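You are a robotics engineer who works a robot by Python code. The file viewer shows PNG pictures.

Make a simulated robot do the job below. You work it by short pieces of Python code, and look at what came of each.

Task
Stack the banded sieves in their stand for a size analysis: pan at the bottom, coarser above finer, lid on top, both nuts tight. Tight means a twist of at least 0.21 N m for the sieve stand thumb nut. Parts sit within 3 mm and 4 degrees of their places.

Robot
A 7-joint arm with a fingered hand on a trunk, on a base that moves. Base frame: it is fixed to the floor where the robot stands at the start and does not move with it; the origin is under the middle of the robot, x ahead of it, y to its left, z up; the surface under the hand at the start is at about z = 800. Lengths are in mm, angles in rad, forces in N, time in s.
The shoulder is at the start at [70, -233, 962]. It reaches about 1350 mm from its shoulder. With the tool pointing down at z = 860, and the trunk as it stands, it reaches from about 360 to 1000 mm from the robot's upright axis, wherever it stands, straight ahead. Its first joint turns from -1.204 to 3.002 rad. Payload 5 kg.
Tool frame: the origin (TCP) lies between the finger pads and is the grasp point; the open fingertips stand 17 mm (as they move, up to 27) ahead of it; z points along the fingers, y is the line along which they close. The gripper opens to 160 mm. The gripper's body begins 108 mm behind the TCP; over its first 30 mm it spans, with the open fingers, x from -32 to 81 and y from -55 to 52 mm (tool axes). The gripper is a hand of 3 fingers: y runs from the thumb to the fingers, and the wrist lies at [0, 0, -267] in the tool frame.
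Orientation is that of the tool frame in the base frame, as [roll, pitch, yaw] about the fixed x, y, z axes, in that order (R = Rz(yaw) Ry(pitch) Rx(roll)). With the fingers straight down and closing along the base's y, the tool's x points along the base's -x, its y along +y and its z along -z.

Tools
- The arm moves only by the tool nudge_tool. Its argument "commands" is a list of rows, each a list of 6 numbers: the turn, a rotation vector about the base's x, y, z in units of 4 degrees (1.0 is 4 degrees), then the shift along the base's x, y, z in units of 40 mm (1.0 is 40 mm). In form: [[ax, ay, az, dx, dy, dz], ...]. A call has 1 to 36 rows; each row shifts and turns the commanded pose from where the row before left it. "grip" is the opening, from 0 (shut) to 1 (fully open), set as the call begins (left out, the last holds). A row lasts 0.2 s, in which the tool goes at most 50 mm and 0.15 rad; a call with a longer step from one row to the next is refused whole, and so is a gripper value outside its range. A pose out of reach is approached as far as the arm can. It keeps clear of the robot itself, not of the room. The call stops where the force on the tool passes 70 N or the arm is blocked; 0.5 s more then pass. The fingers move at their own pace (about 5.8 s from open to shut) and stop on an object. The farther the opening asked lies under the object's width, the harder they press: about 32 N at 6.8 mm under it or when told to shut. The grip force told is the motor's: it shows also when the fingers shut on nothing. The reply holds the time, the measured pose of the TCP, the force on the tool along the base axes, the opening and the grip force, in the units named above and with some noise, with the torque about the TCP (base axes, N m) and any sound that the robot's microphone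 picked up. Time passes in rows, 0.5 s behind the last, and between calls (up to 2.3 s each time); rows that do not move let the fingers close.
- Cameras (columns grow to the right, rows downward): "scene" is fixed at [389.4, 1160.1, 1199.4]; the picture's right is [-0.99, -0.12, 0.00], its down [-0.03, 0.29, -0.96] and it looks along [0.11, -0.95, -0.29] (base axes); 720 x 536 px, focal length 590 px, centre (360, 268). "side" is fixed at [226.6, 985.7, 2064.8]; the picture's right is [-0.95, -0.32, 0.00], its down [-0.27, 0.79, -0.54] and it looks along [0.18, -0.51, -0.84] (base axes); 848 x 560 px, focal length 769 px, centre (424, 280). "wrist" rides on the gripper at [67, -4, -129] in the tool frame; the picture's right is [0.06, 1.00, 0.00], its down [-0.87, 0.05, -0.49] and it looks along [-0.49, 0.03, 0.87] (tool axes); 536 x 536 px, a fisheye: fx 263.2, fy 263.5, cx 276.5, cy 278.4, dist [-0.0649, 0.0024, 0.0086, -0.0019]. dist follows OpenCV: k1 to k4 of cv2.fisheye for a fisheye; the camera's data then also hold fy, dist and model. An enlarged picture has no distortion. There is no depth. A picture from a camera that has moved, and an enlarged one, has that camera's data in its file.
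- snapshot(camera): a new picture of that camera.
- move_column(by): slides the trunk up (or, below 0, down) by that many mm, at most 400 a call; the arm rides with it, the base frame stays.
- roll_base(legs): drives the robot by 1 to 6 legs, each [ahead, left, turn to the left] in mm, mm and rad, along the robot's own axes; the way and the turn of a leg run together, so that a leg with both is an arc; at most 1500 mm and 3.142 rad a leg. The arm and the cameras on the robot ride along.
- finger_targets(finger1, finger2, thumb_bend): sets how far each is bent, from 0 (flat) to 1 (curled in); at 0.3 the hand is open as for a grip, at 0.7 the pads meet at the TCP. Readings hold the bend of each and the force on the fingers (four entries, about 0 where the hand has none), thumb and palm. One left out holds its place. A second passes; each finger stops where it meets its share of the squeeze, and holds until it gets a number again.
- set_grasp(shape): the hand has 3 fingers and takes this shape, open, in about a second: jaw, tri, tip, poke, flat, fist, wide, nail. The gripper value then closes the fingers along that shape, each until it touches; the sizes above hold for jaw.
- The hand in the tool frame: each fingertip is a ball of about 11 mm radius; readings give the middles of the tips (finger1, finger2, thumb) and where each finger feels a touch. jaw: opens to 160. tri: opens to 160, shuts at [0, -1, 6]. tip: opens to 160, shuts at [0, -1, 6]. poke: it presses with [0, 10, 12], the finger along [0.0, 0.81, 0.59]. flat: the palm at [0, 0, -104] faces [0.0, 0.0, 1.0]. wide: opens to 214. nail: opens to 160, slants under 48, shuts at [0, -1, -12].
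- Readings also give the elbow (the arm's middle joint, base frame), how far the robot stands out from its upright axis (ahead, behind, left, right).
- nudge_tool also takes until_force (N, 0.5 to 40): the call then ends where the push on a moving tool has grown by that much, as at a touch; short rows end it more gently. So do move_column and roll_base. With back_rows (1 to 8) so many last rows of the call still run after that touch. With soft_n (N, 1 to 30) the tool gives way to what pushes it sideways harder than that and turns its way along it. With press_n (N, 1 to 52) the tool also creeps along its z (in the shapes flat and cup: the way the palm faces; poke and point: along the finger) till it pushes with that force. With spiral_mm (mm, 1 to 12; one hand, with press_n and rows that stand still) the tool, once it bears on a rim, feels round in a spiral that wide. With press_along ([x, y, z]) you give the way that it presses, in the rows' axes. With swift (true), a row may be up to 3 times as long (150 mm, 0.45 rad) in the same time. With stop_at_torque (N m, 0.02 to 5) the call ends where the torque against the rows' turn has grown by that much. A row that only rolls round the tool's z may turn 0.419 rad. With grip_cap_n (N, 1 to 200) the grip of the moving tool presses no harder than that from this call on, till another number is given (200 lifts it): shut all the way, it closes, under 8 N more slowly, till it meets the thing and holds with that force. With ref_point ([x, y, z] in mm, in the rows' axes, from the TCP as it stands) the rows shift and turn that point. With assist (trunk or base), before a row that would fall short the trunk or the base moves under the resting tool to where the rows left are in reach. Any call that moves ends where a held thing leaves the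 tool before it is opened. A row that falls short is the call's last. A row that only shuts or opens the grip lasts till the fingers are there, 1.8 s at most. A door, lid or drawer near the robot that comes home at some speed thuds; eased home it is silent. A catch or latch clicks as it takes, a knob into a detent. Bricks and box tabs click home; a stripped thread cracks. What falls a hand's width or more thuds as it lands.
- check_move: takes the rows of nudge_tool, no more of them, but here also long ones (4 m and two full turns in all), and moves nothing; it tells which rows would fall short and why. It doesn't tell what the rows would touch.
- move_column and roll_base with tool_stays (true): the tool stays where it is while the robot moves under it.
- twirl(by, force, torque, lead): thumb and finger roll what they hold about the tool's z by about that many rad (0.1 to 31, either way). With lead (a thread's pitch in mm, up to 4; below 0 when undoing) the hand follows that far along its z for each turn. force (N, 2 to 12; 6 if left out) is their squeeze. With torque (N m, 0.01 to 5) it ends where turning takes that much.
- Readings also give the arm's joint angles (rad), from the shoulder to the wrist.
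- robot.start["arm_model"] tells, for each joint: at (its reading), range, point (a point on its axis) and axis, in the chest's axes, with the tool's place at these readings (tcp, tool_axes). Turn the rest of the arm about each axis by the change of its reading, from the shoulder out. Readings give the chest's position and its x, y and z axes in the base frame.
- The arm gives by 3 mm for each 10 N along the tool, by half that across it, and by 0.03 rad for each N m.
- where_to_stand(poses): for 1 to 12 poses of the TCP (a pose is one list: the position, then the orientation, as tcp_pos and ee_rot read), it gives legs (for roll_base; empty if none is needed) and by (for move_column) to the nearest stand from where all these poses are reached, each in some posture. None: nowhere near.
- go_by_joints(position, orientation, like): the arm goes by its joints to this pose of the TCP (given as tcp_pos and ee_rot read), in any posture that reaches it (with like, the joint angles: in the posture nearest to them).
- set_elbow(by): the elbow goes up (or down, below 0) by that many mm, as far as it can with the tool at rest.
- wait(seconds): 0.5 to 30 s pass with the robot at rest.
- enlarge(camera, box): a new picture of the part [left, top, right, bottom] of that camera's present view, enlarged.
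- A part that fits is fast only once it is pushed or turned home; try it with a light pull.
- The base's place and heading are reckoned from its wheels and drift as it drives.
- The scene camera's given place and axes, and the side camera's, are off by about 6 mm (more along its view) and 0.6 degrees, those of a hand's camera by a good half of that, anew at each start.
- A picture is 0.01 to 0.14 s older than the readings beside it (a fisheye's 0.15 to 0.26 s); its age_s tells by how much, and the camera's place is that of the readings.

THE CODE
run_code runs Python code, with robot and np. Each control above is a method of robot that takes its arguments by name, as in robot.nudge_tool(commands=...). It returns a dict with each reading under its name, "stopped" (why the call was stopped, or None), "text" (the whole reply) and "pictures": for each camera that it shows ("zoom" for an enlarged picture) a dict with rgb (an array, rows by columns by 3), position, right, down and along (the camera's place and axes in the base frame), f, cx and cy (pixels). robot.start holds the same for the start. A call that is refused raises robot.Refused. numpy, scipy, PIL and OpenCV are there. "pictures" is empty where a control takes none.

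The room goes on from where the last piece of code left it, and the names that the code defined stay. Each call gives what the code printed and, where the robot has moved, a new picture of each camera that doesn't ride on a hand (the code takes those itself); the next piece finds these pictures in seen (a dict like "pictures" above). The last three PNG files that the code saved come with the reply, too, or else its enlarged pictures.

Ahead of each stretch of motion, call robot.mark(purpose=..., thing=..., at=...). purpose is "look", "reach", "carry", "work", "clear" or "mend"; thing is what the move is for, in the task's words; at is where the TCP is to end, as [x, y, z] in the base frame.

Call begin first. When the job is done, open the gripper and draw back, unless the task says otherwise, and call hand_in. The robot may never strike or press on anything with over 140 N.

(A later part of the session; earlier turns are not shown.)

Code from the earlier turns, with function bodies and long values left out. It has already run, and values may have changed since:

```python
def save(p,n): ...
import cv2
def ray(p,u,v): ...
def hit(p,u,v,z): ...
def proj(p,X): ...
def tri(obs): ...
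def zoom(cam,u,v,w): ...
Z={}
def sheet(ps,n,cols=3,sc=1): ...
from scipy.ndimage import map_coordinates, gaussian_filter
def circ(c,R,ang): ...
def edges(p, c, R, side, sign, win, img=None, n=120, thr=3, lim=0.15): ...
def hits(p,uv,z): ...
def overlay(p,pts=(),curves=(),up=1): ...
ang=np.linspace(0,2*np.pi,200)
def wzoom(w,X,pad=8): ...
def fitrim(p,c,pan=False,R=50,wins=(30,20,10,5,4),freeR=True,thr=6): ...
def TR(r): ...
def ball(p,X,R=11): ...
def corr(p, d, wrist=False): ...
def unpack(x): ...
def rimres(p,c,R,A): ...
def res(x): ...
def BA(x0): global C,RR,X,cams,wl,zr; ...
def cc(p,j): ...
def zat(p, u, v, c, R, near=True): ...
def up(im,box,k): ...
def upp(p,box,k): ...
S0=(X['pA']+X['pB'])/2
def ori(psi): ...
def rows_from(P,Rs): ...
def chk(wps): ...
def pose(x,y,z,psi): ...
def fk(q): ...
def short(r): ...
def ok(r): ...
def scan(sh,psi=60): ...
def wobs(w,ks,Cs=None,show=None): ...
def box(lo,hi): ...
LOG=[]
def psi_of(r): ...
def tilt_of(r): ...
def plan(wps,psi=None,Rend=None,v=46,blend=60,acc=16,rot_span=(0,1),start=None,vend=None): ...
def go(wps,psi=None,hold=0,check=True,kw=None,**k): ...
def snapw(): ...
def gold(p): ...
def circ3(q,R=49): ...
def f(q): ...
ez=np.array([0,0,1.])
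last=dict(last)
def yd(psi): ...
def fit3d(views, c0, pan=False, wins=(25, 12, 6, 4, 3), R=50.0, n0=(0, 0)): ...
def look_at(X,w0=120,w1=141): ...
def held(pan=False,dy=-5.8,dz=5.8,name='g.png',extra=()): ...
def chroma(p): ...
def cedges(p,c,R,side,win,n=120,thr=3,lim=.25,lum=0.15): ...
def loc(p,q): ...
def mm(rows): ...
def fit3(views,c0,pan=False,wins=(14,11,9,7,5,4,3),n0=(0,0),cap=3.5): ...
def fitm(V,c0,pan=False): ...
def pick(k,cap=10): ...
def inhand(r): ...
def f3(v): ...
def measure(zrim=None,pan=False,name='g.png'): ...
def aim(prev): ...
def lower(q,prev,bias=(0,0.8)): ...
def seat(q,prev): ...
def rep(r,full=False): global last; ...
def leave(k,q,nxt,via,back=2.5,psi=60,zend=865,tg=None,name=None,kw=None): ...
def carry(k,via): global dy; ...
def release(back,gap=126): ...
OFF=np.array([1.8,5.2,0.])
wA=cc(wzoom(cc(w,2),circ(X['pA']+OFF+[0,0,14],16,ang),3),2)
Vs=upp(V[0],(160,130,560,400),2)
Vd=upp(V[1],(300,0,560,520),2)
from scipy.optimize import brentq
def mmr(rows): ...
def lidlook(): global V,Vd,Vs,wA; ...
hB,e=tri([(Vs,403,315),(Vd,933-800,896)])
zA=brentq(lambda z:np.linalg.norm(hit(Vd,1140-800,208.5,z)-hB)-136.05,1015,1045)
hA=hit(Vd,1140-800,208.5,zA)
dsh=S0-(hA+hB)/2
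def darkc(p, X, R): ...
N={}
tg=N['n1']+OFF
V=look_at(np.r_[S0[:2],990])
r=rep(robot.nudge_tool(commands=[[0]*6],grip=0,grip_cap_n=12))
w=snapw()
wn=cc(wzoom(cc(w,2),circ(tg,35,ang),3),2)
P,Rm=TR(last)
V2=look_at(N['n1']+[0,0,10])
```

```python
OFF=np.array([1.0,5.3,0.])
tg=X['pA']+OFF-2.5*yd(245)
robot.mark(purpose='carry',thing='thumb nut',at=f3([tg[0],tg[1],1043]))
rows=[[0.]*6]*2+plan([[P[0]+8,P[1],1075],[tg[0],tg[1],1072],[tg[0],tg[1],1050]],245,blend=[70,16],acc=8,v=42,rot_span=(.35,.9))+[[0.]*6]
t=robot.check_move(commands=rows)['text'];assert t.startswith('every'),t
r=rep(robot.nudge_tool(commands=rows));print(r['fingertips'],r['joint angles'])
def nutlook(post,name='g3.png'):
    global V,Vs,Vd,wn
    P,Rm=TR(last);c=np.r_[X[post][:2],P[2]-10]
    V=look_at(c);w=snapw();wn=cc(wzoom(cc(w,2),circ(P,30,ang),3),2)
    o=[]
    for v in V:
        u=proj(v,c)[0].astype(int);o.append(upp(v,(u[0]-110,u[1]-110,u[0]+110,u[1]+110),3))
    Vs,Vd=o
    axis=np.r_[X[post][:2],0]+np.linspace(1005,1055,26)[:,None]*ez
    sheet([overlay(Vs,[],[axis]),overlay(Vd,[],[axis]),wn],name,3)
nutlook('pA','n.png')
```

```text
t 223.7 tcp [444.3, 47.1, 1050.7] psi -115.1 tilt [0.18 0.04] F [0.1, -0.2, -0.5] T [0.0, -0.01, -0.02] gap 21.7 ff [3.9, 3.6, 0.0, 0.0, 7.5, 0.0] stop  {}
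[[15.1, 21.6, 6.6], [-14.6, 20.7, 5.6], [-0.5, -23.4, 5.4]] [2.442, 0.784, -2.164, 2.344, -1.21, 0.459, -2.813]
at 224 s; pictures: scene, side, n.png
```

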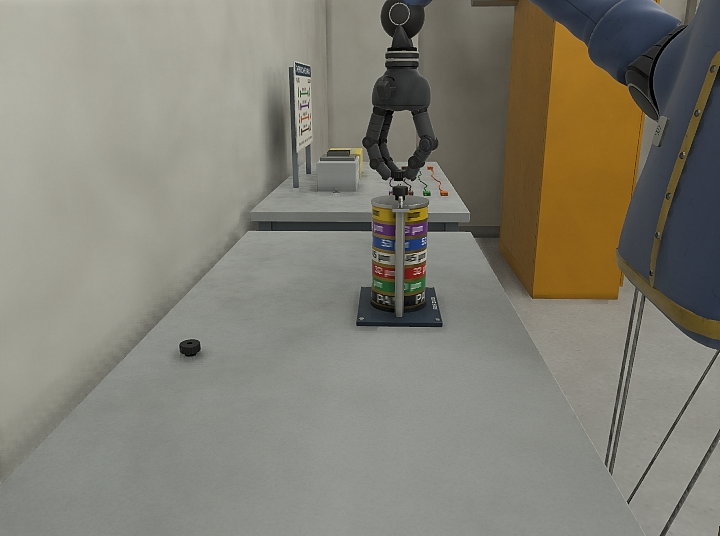

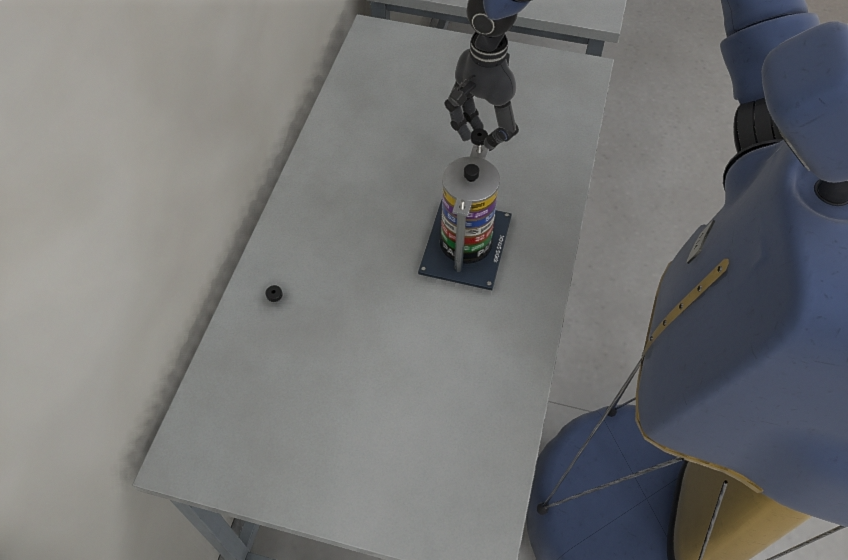

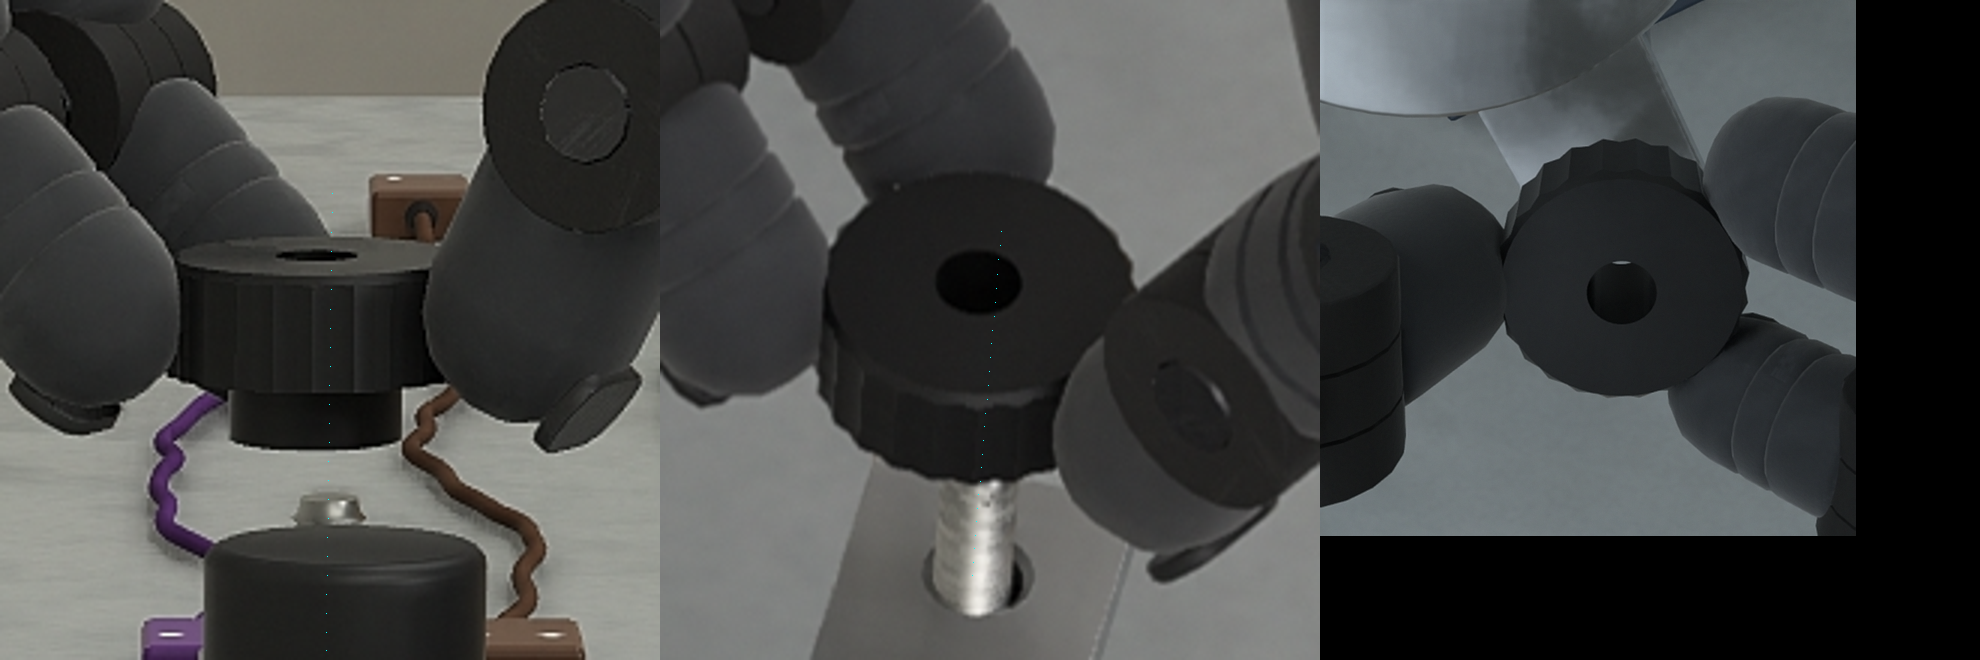

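```python
nt,e=tri([(Vs,317,255),(Vd,979-660,282)]);d=X['pA']-nt;print(nt,e,d)
P,Rm=TR(last);print('nut in tool (wrist)',Rm.T@(hit(wn,1621.5-1320,292.5,P[2]-1.8)-P),'tcp-nut',P-nt)
r=rep(robot.nudge_tool(commands=mm([[d[0]/2,d[1]/2,-1.5]]*2)))
nutlook('pA','n.png')
def nuttop(guess): 
    g=np.array(guess,float)
    for i in range(2): g,e=tri([(p,*darkc(p,g,8)) for p in (Vs,Vd)])
    return g,e
nt,e=nuttop(np.r_[X['pA'][:2],nt[2]-3]);d=X['pA']-nt;print(nt,e,d)
assert np.linalg.norm(d[:2])<2.5
r=rep(robot.nudge_tool(commands=mm([[d[0],d[1],-.5]]+[[0,0,-1]]*20),until_force=3))
nutlook('pA','n.png');nt,e=nuttop(np.r_[X['pA'][:2],last['tcp_pos'][2]-2]);print(nt,e,X['pA']-nt)
```

```text
[ 447.57   40.48 1048.81] [0.02, 0.02] [ -1.47  -1.46 -25.9 ]
nut in tool (wrist) [-0.16  3.8   1.81] tcp-nut [-3.27  6.62  1.89]
t 224.4 tcp [444.7, 44.5, 1047.2] psi -115.1 tilt [0.18 0.04] F [-0.9, 1.3, -0.6] T [0.02, 0.0, -0.02] gap 21.7 ff [4.1, 3.6, 0.0, 0.0, 7.5, 0.0] stop  {}
[ 446.4    38.8  1045.41] [0.03, 0.03] [ -0.31   0.23 -22.49]
t 228.8 tcp [444.3, 45.1, 1030.0] psi -115.1 tilt [0.18 0.04] F [1.7, 0.9, -0.3] T [-0.03, 0.01, 0.0] gap 23.5 ff [5.6, 3.3, 0.0, 0.1, 7.4, 0.0] stop stopped in row 19: the force on the tool changed by as much as was ask {}
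[ 446.17   38.44 1028.73] [0.03, 0.03] [-0.08  0.58 -5.82]
at 229 s; pictures: scene, side, n.png
```

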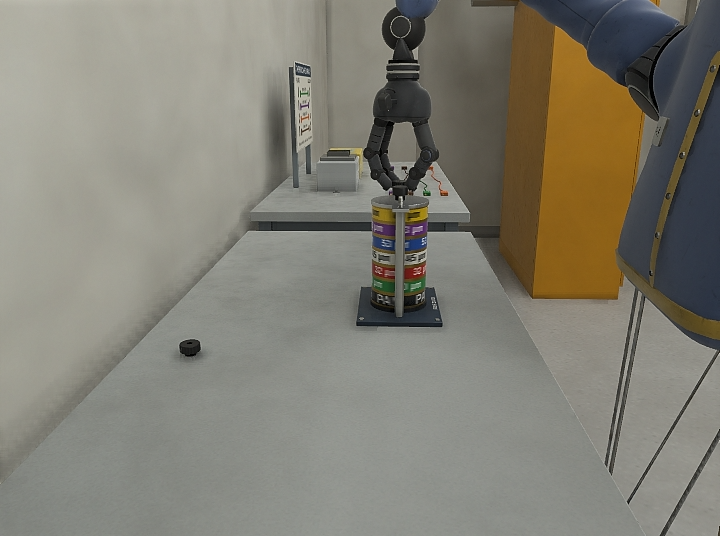

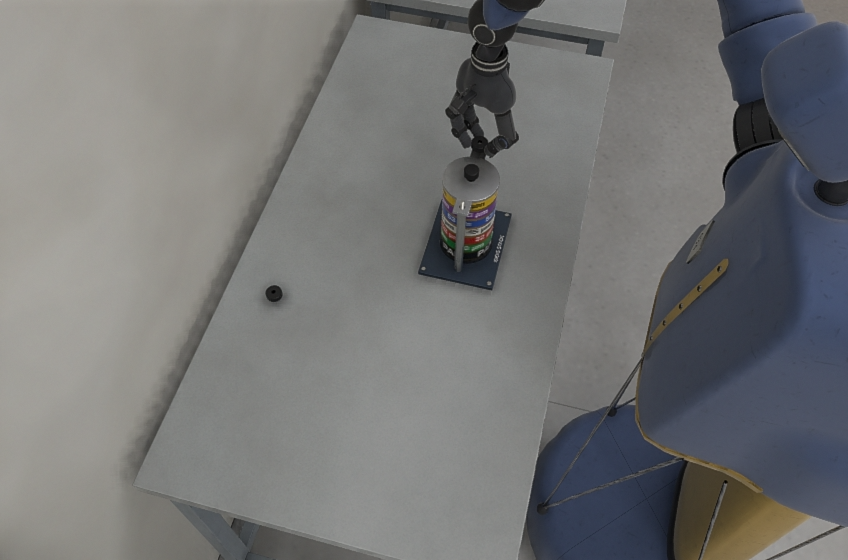

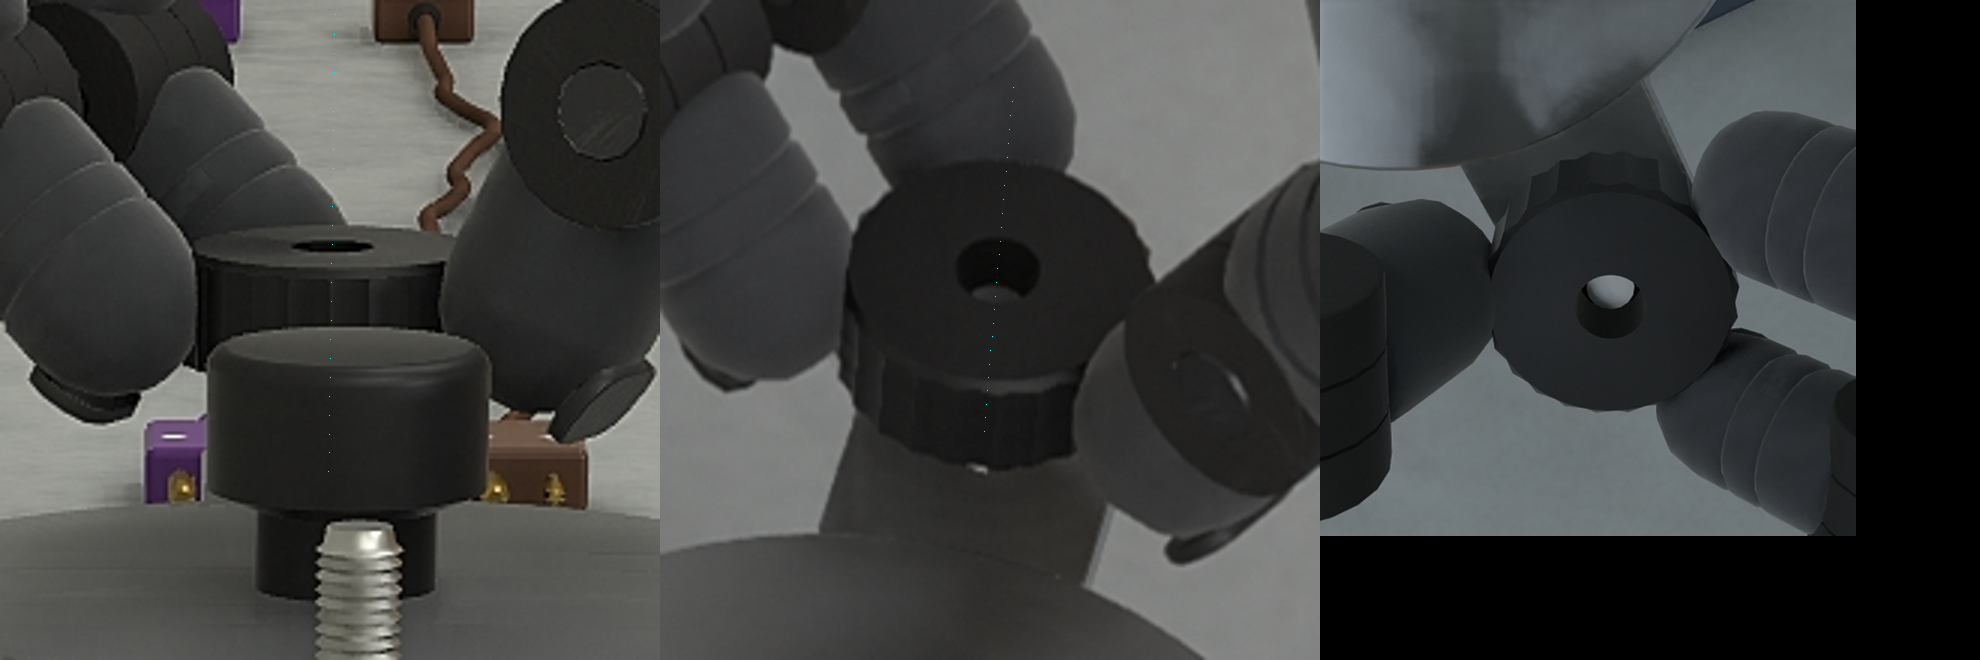

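```python
print(last["joints allow a turn about the tool's z of"])
robot.mark(purpose='work',thing='thumb nut',at=f3(np.array(last['tcp_pos'])-[0,0,1.5]))
def turn(deg,step,c=2.8,**kw):
    n=int(np.ceil(abs(deg)/step));rp=f3(c*yd(psi_of(last)))
    return rep(robot.nudge_tool(commands=mmr([[0,0,deg/n,0,0,0]]*n),ref_point=rp,**kw))
try: r=turn(-305,13,press_n=3,stop_at_torque=0.2)
except robot.Refused as ex:
    print('refused',ex);r=turn(-305,8.5,press_n=3,stop_at_torque=0.2)
print(r['stopped'],r['fingertips'],r['joint angles'])
nutlook('pA','n.png');nt,e=nuttop(nt-[0,0,1]);print(nt,e,X['pA']-nt)
```

```text
[5.76, -0.175]
t 234.0 tcp [442.7, 41.8, 1029.5] psi -60.1 tilt [0.11 0.33] F [4.7, 0.5, 3.8] T [0.03, -0.06, 0.05] gap 20.4 ff [8.3, 6.9, 0.0, 0.0, 9.0, 0.1] stop  {}
None [[14.9, 23.5, 5.7], [-14.9, 21.3, 7.7], [0.3, -21.1, 4.7]] [2.159, 0.874, -1.841, 2.353, -1.442, 0.391, 2.499]
[ 446.07   38.12 1027.66] [0.17, 0.17] [ 0.02  0.9  -4.74]
at 234 s; pictures: scene, side, n.png
```

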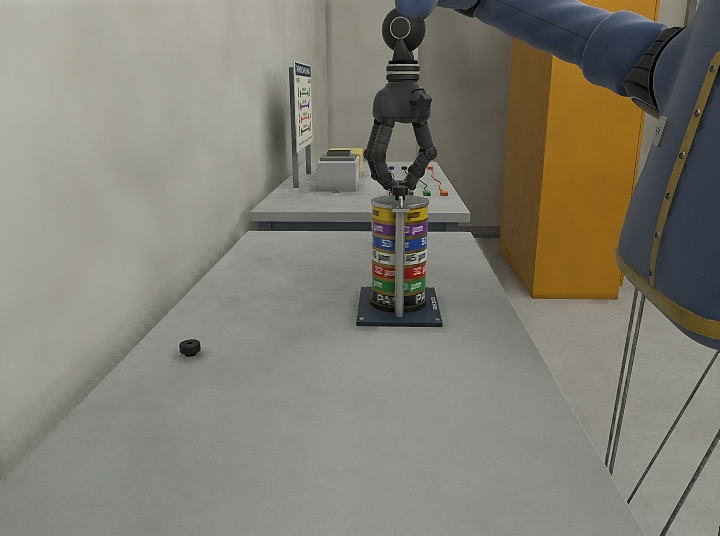

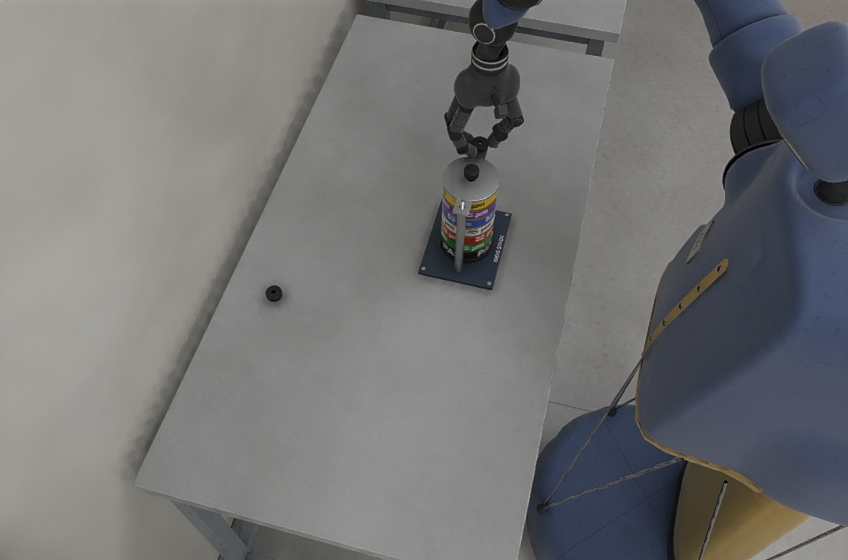

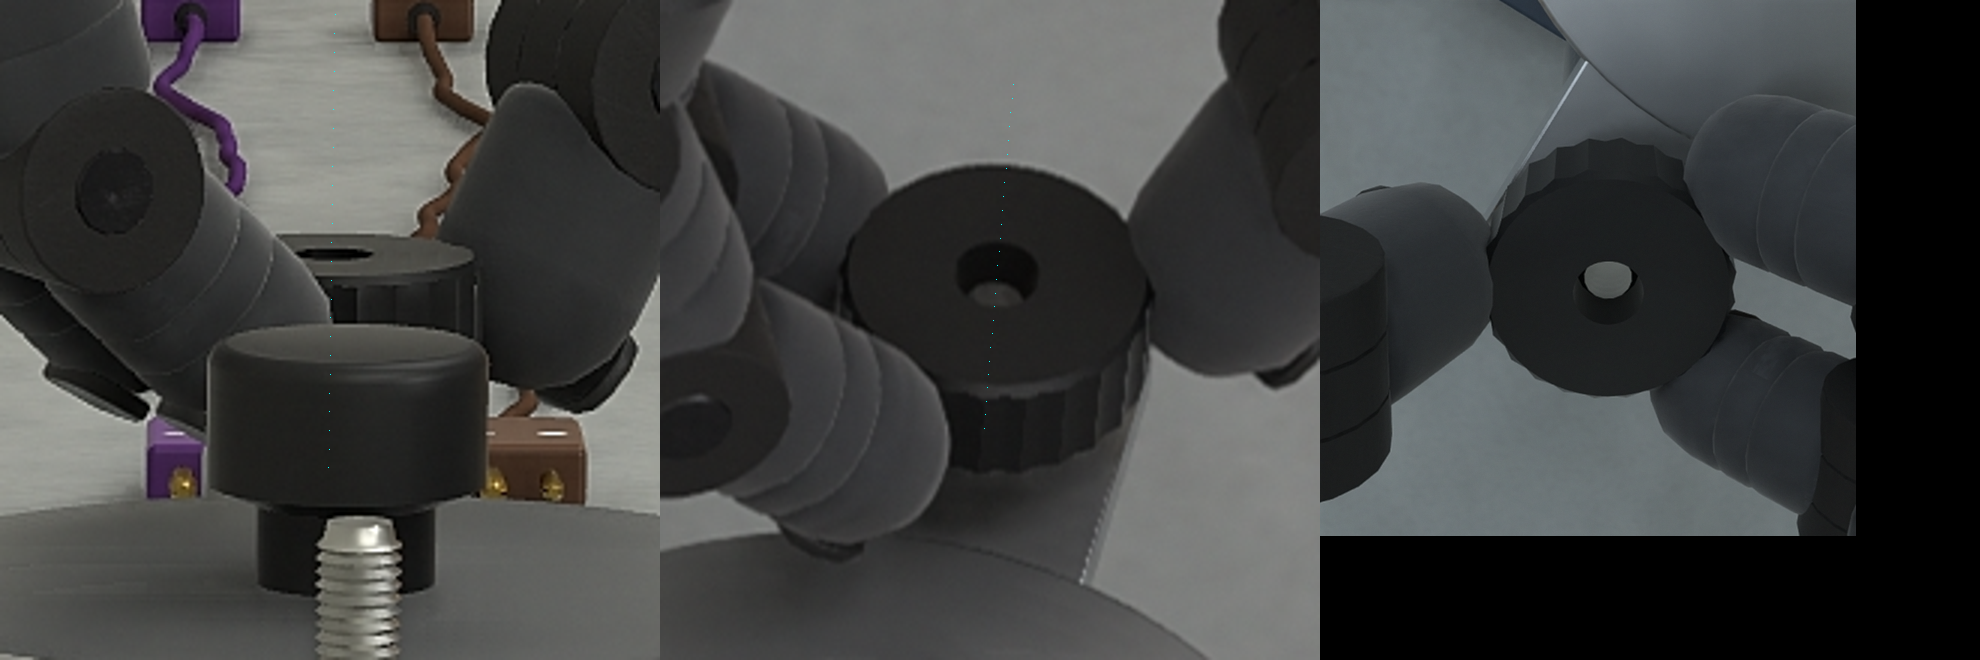

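```python
STUD={'pA':np.array([447.3,43.8])}
def regrip(post,z,to=245,cap=12,c=2.8,cur=-60):
    P=np.array(last['tcp_pos']);ps=psi_of(last);ps+=360*round((cur-ps)/360)
    d=np.r_[STUD[post],z]-(P+c*yd(ps));deg=to-ps;n=int(np.ceil(abs(deg)/22))
    rows=mmr([[0]*6,[0,0,0,*(d/2)],[0,0,0,*(d/2)]]+[[0,0,deg/n,0,0,0]]*n)
    r=rep(robot.nudge_tool(commands=rows,grip=39/160,ref_point=f3(c*yd(ps))))
    assert r['stopped'] is None
    r=rep(robot.nudge_tool(commands=[[0]*6],grip=0,grip_cap_n=cap));print(r['fingertips'])
    return r
r=regrip('pA',1029.6)
r=turn(-305,13,press_n=2,stop_at_torque=0.2)
print(r['stopped'],r['fingertips'],r['joint angles'])
nutlook('pA','n.png');nt,e=nuttop(nt-[0,0,1]);print(nt,e,X['pA']-nt)
def ntz(post):
    g=np.r_[X[post][:2],nt[2]];u=darkc(Vs,g,8);o,d=ray(Vs,*u);return (o+d*(X[post][1]-o[1])/d[1])[2]
print(ntz('pA'))
```

```text
t 239.7 tcp [445.8, 45.6, 1028.3] psi -114.5 tilt [0.1  0.27] F [0.4, 0.1, -0.1] T [0.01, 0.0, -0.01] gap 38.6 ff [0.1, 0.1, 0.0, 0.0, 0.0, 0.0] stop  {}
t 241.2 tcp [445.3, 45.6, 1028.2] psi -114.8 tilt [0.06 0.35] F [-0.6, -0.3, 0.4] T [0.0, 0.0, -0.02] gap 20.4 ff [3.2, 4.6, 0.0, 0.1, 8.7, 0.0] stop  {'mean force': [-0.13, -0.08, 0.13]}
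[[15.7, 20.3, 6.5], [-15.0, 21.0, 6.5], [-0.5, -24.6, 5.1]]
t 246.5 tcp [445.4, 43.6, 1026.0] psi -60.0 tilt [0.08 0.51] F [-3.5, 3.5, 1.4] T [0.02, 0.01, 0.03] gap 21.6 ff [6.5, 5.4, 0.0, 0.0, 12.3, 0.0] stop  {}
None [[14.5, 20.6, 5.8], [-14.3, 20.6, 6.2], [0.5, -22.2, 4.4]] [2.1, 0.881, -1.777, 2.347, -1.48, 0.379, 2.492]
[ 446.21   37.6  1026.5 ] [0.16, 0.16] [-0.12  1.42 -3.58]
1026.6821298802863
at 246 s; pictures: scene, side, n.png
```

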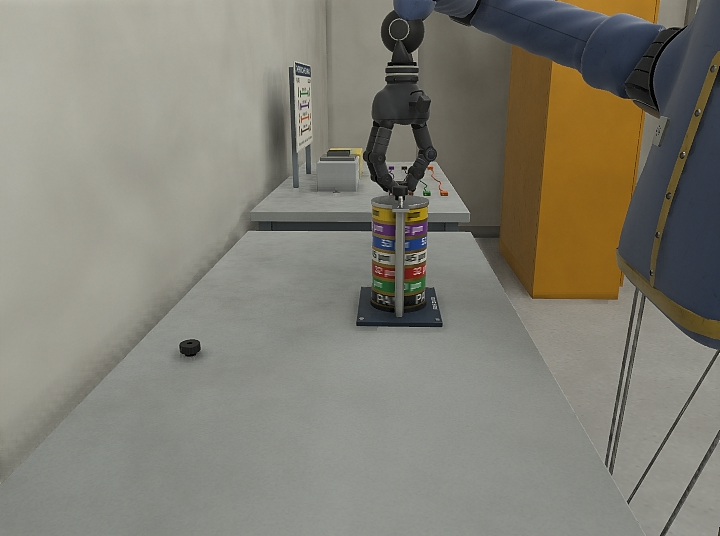

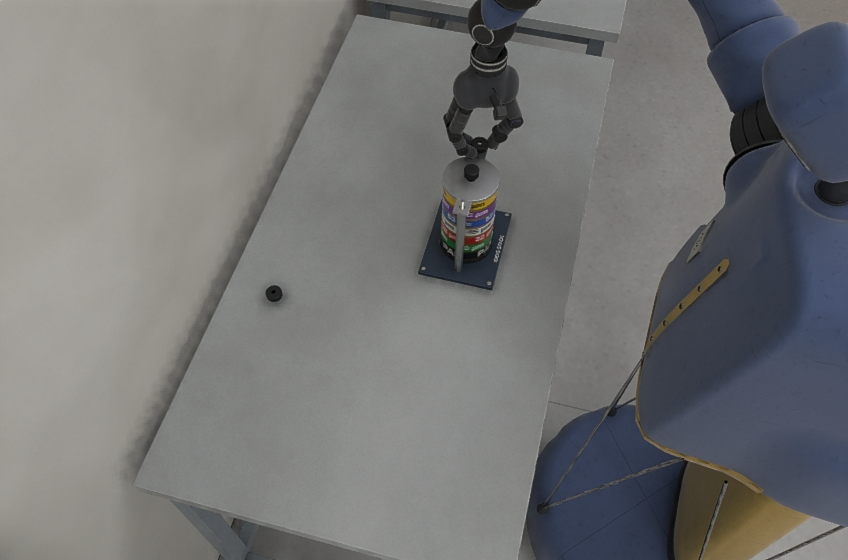

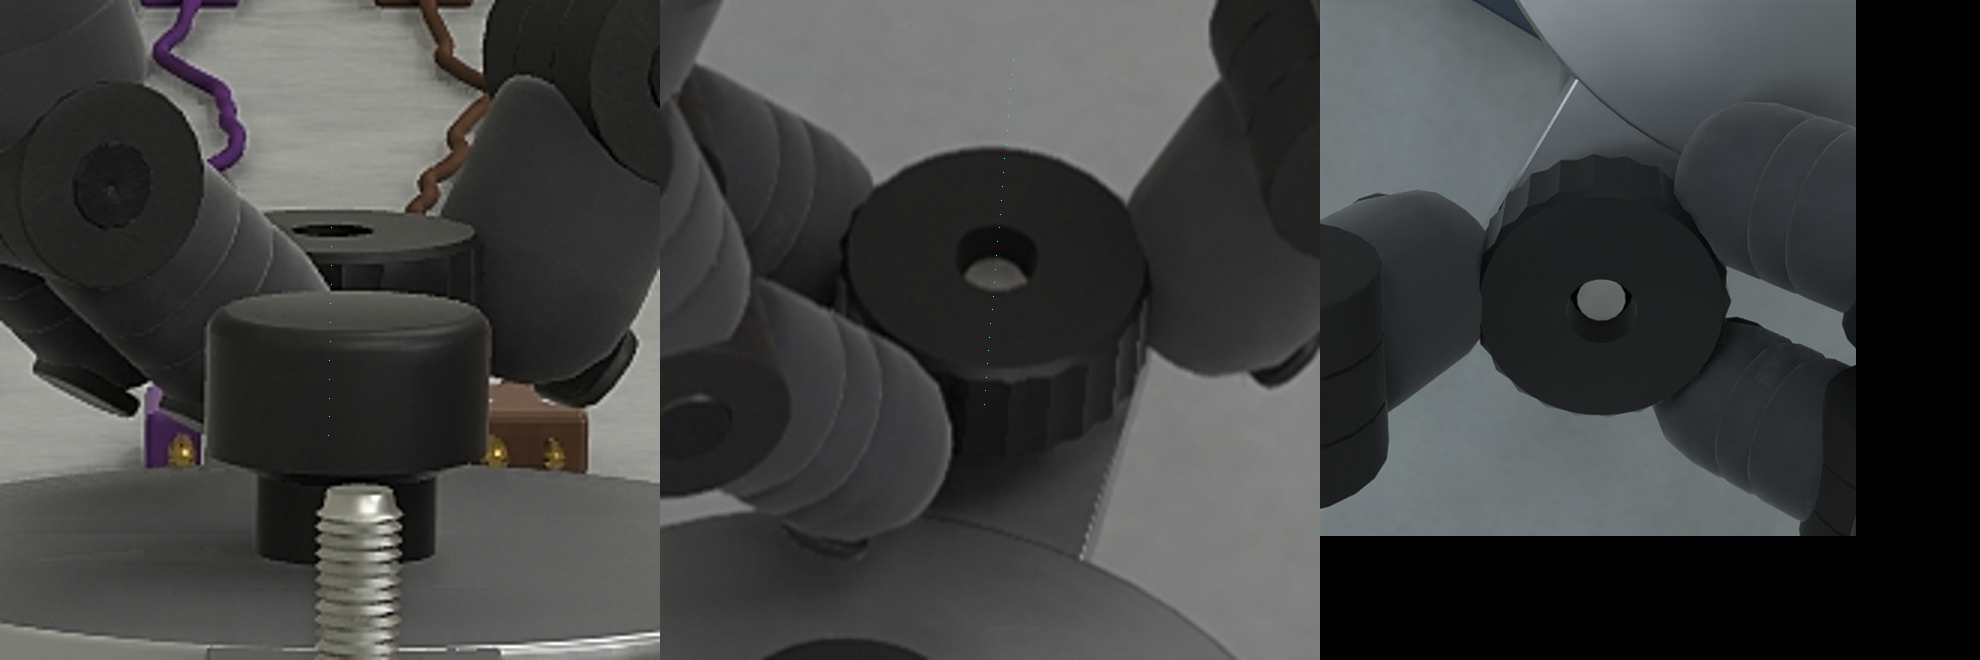

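```python
print(last["joints allow a turn about the tool's z of"],LOG[-2]['joint angles'],LOG[-2]["joints allow a turn about the tool's z of"])
def turn(deg,step,c=2.2,lead=1.25,**kw):
    n=int(np.ceil(abs(deg)/step));rp=f3(c*yd(psi_of(last)))
    try: return rep(robot.nudge_tool(commands=mmr([[0,0,deg/n,0,0,lead*deg/n/360]]*n),ref_point=rp,**kw))
    except robot.Refused as ex:
        print('refused',ex);return rep(robot.nudge_tool(commands=mmr([[0,0,deg/n,0,0,0]]*n),ref_point=rp,**kw))
STUD['pA']=np.array([446.9,44.6])
r=regrip('pA',1029,c=2.2)
r=turn(-300,13,stop_at_torque=0.15)
print(r['stopped'],r['fingertips'],r['joint angles'])
nutlook('pA','n.png');nt[2]-=1;print(ntz('pA'))
```

```text
[0.524, -5.411] [2.269, 0.84, -1.99, 2.353, -1.335, 0.398, -2.819] [5.76, -0.175]
t 251.3 tcp [444.2, 44.3, 1028.8] psi -114.9 tilt [0.04 0.17] F [0.1, -0.1, 1.0] T [-0.02, 0.01, 0.01] gap 38.4 ff [0.1, 0.1, 0.0, 0.0, 0.1, 0.0] stop  {}
t 252.8 tcp [444.9, 45.1, 1028.6] psi -115.3 tilt [-0.09  0.17] F [-0.8, 0.6, 0.5] T [0.02, 0.0, 0.01] gap 22.4 ff [2.8, 3.5, 0.1, 0.0, 7.5, 0.1] stop  {'mean force': [-0.22, -0.13, 0.06]}
[[14.4, 20.8, 6.0], [-14.9, 19.9, 5.8], [0.1, -23.3, 5.3]]
t 258.0 tcp [445.6, 42.6, 1026.6] psi -55.2 tilt [0.24 0.52] F [2.8, 0.7, -0.5] T [-0.01, -0.05, 0.04] gap 22.4 ff [6.0, 7.0, 0.0, 0.0, 9.5, 0.1] stop  {}
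None [[14.5, 21.6, 6.2], [-14.9, 19.9, 5.8], [0.6, -22.1, 4.4]] [2.321, 0.833, -2.059, 2.354, -1.288, 0.401, 2.419]
1025.6922463731653
at 258 s; pictures: scene, side, n.png
```

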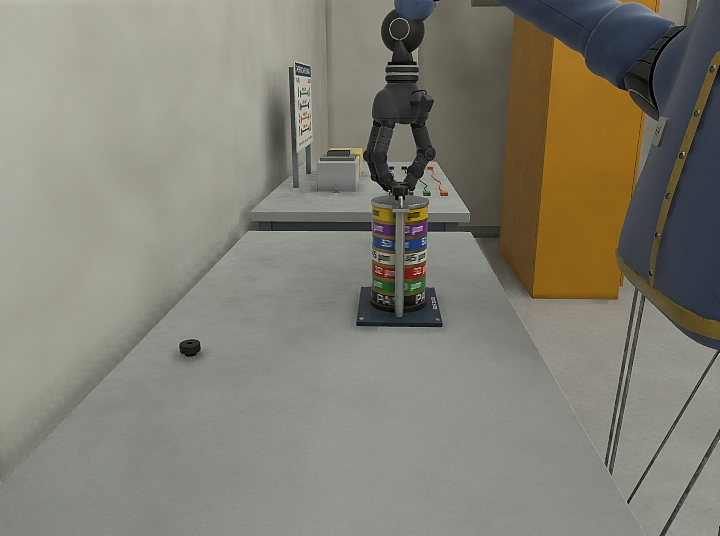

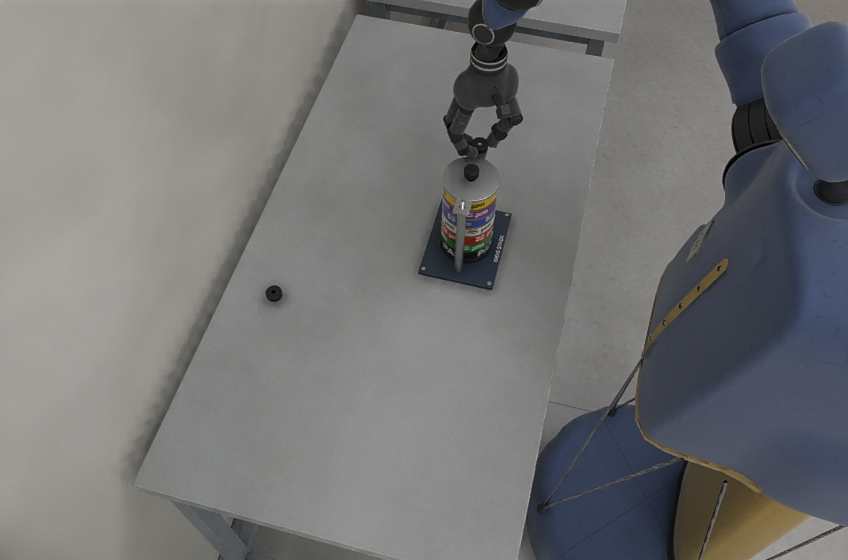

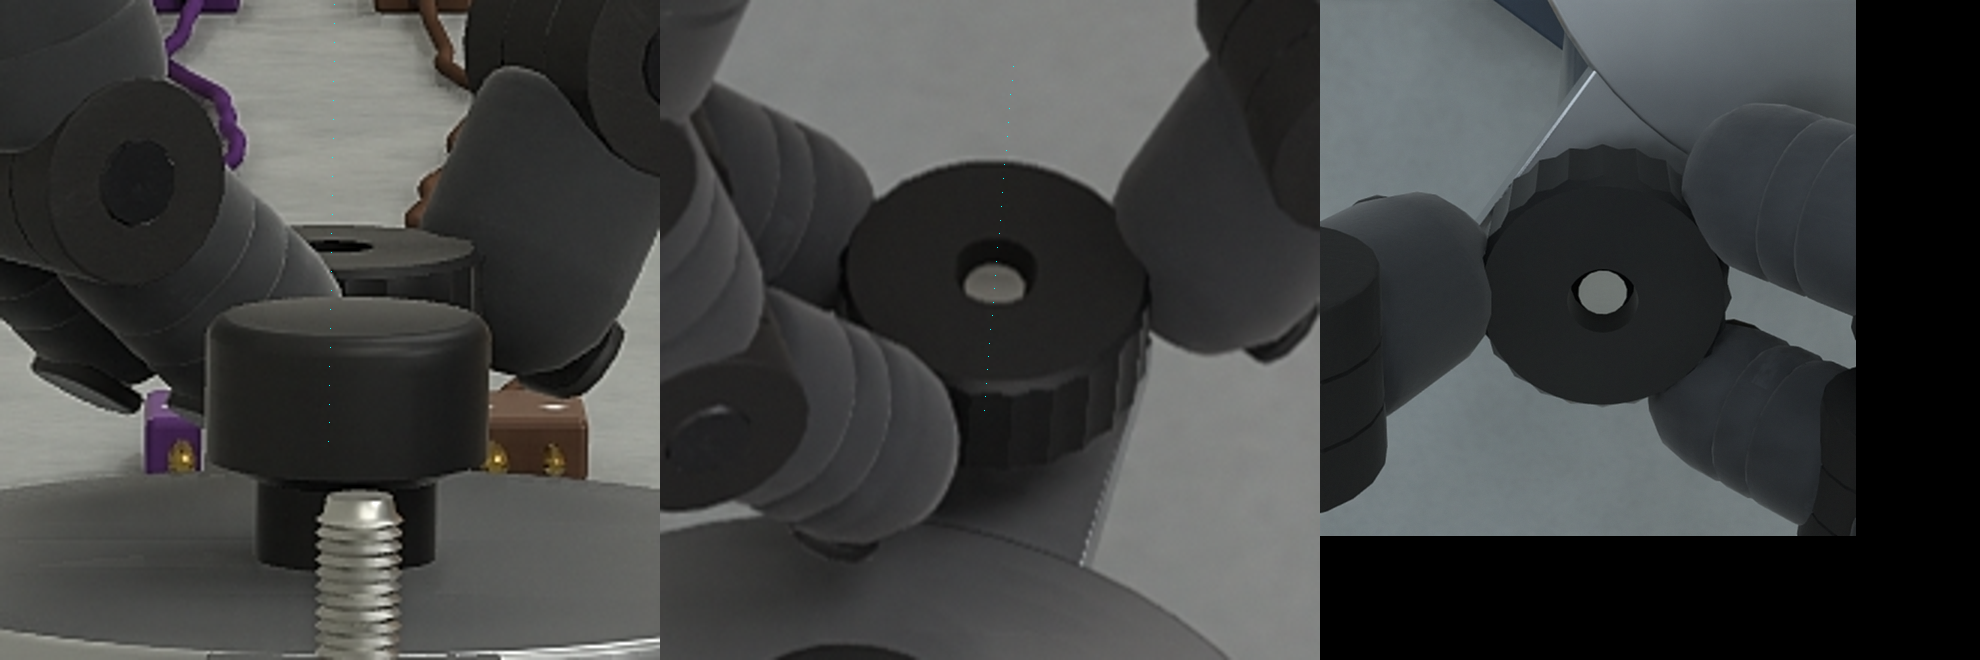

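```python
r=regrip('pA',1028.5,c=2.2,cap=16)
r=turn(-300,8.4,stop_at_torque=0.13)
print(r['stopped'],r['fingertips'],r['joint angles'])
nutlook('pA','n.png');nt[2]-=1;print(ntz('pA'))
```

```text
t 262.9 tcp [445.4, 45.9, 1029.5] psi -114.6 tilt [0.04 0.17] F [-0.4, 0.0, -0.1] T [0.02, 0.0, -0.01] gap 38.8 ff [0.1, 0.0, 0.1, 0.0, 0.0, 0.0] stop  {}
t 264.4 tcp [445.0, 46.0, 1029.3] psi -114.8 tilt [0.01 0.25] F [-2.4, 1.1, -0.4] T [-0.02, 0.02, 0.01] gap 21.4 ff [3.9, 5.5, 0.0, 0.0, 11.1, 0.0] stop  {'mean force': [-0.24, -0.01, 0.4]}
[[15.6, 20.6, 6.2], [-14.5, 22.8, 5.8], [0.9, -22.1, 5.5]]
t 271.9 tcp [444.9, 44.2, 1028.3] psi -54.6 tilt [-0.11 -0.01] F [-3.0, -2.6, -0.6] T [-0.06, -0.02, 0.04] gap 21.4 ff [6.3, 6.9, 0.0, 0.0, 15.7, 0.0] stop  {}
None [[15.4, 20.7, 5.4], [-15.2, 21.3, 6.8], [0.9, -22.1, 5.5]] [2.321, 0.826, -2.056, 2.353, -1.293, 0.407, 2.412]
1024.66602861629
at 272 s; pictures: scene, side, n.png
```

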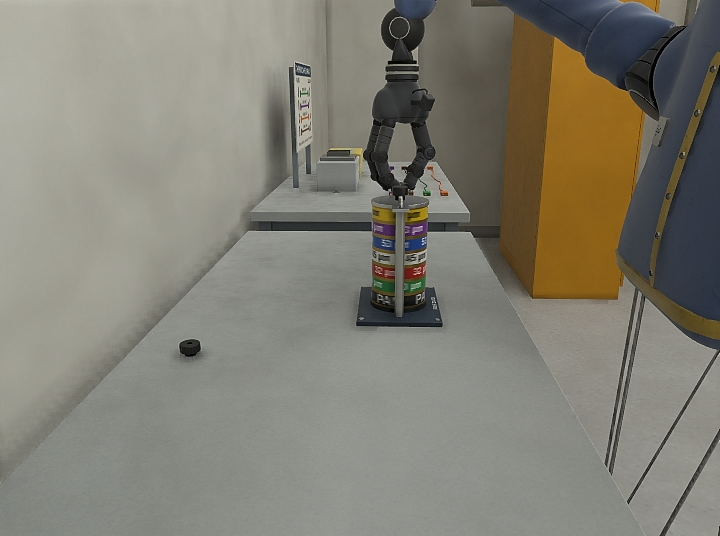

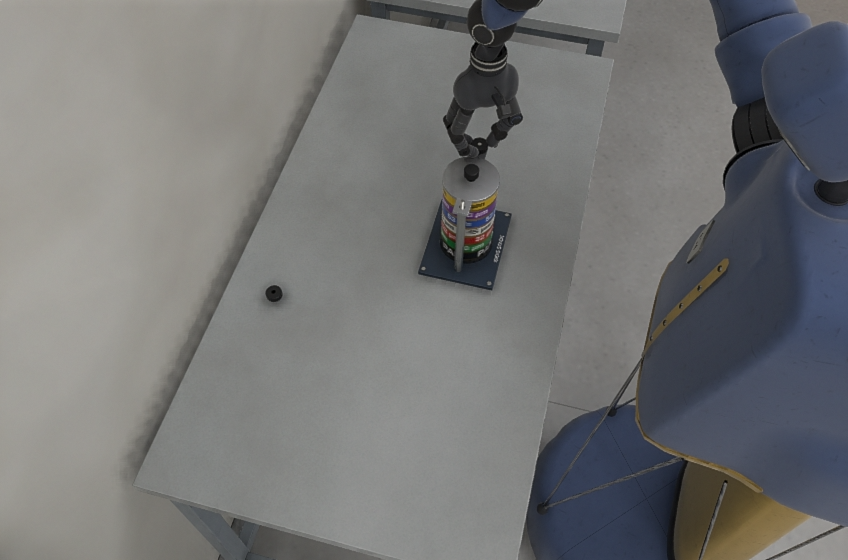

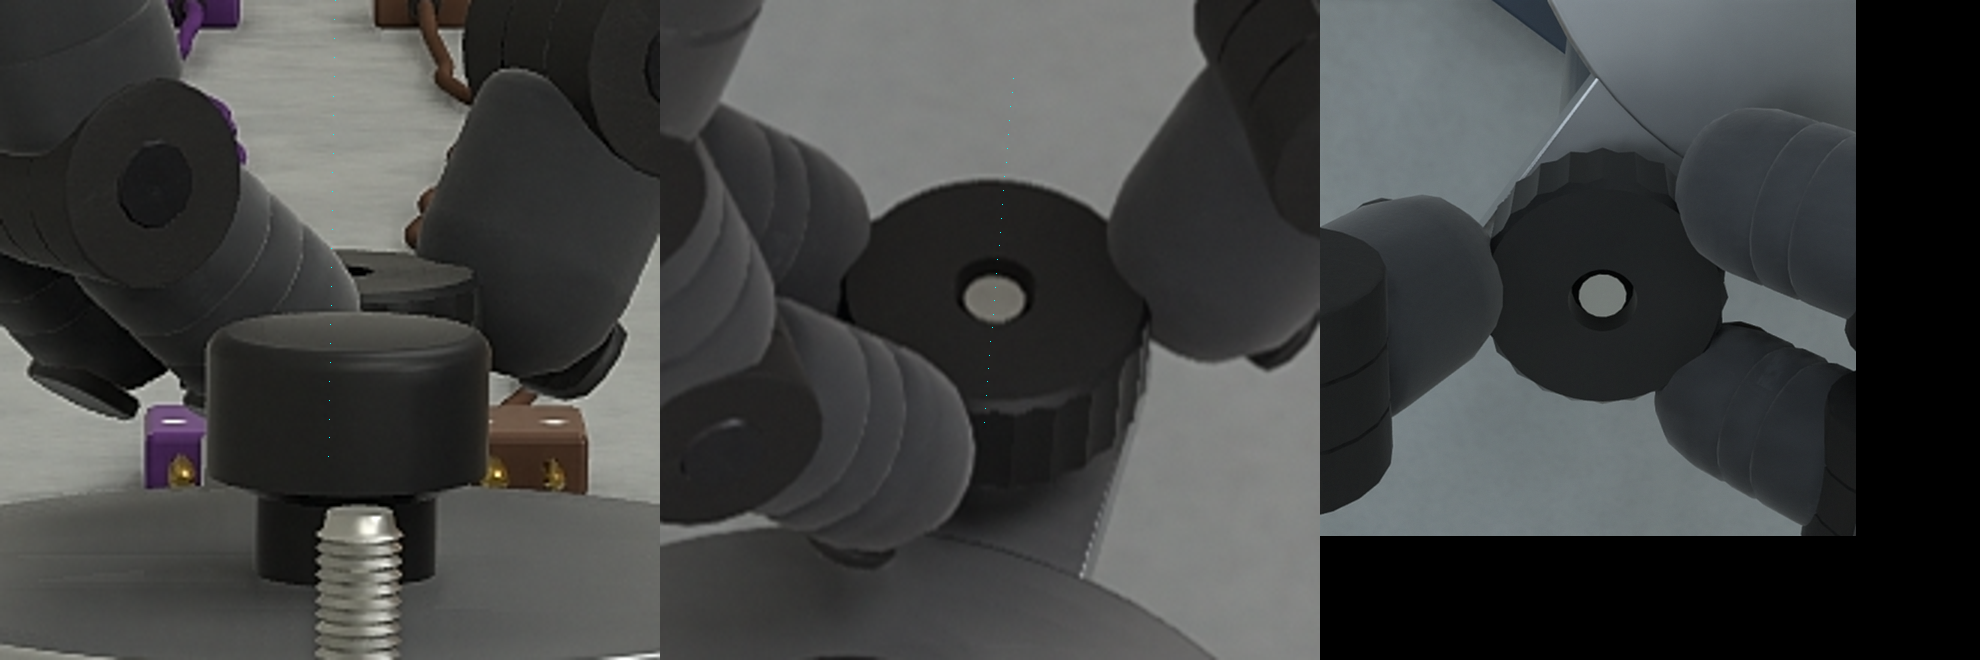

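```python
def regrip(post,z,to=245,cap=12,c=2.2,cur=-60,zs=1029):
    P=np.array(last['tcp_pos']);ps=psi_of(last);ps+=360*round((cur-ps)/360);zs=max(z,zs)
    d=np.r_[STUD[post],zs]-(P+c*yd(ps));deg=to-ps;n=int(np.ceil(abs(deg)/22))
    rows=[[0]*6,[0,0,0,*(d/2)],[0,0,0,*(d/2)]]+[[0,0,deg/n,0,0,0]]*n
    if zs>z: rows+=[[0,0,0,0,0,z-zs]]
    r=rep(robot.nudge_tool(commands=mmr(rows),grip=39/160,ref_point=f3(c*yd(ps))))
    assert r['stopped'] is None
    r=rep(robot.nudge_tool(commands=[[0]*6],grip=0,grip_cap_n=cap));print(r['fingertips'])
    return r
r=regrip('pA',1027,cap=20)
r=turn(-295,8.2,stop_at_torque=0.13)
print(r['stopped'],r['fingertips'],r['joint angles'])
nutlook('pA','n.png');nt[2]-=.7;print(ntz('pA'))
```

```text
t 276.9 tcp [444.6, 45.5, 1028.5] psi -114.9 tilt [-0.01  0.19] F [-0.3, -0.5, 0.5] T [-0.04, 0.0, -0.02] gap 37.9 ff [0.0, 0.0, 0.0, 0.0, 0.1, 0.1] stop  {}
t 278.3 tcp [444.2, 45.5, 1028.0] psi -115.0 tilt [0.04 0.17] F [-0.2, 0.3, -0.8] T [0.01, -0.02, 0.01] gap 22.2 ff [9.1, 7.9, 0.0, 0.0, 17.7, 0.0] stop  {'mean force': [-0.23, -0.07, 0.01]}
[[15.2, 20.8, 6.0], [-14.0, 19.5, 6.2], [0.2, -22.2, 4.4]]
t 286.0 tcp [445.1, 41.9, 1028.9] psi -39.9 tilt [0.18 0.49] F [0.8, 0.9, -0.3] T [0.06, -0.03, 0.03] gap 21.2 ff [13.4, 9.2, 0.0, 0.2, 18.1, 0.0] stop stopped in row 36: the torque grew by the amount asked; the commanded  {}
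stopped in row 36: the torque grew by the amount asked; the commanded pose is now the measured one [[15.2, 20.8, 6.0], [-14.0, 19.5, 6.2], [0.2, -22.2, 4.4]] [2.323, 0.833, -2.065, 2.353, -1.285, 0.403, 2.147]
1023.6816749234865
at 286 s; pictures: scene, side, n.png
```

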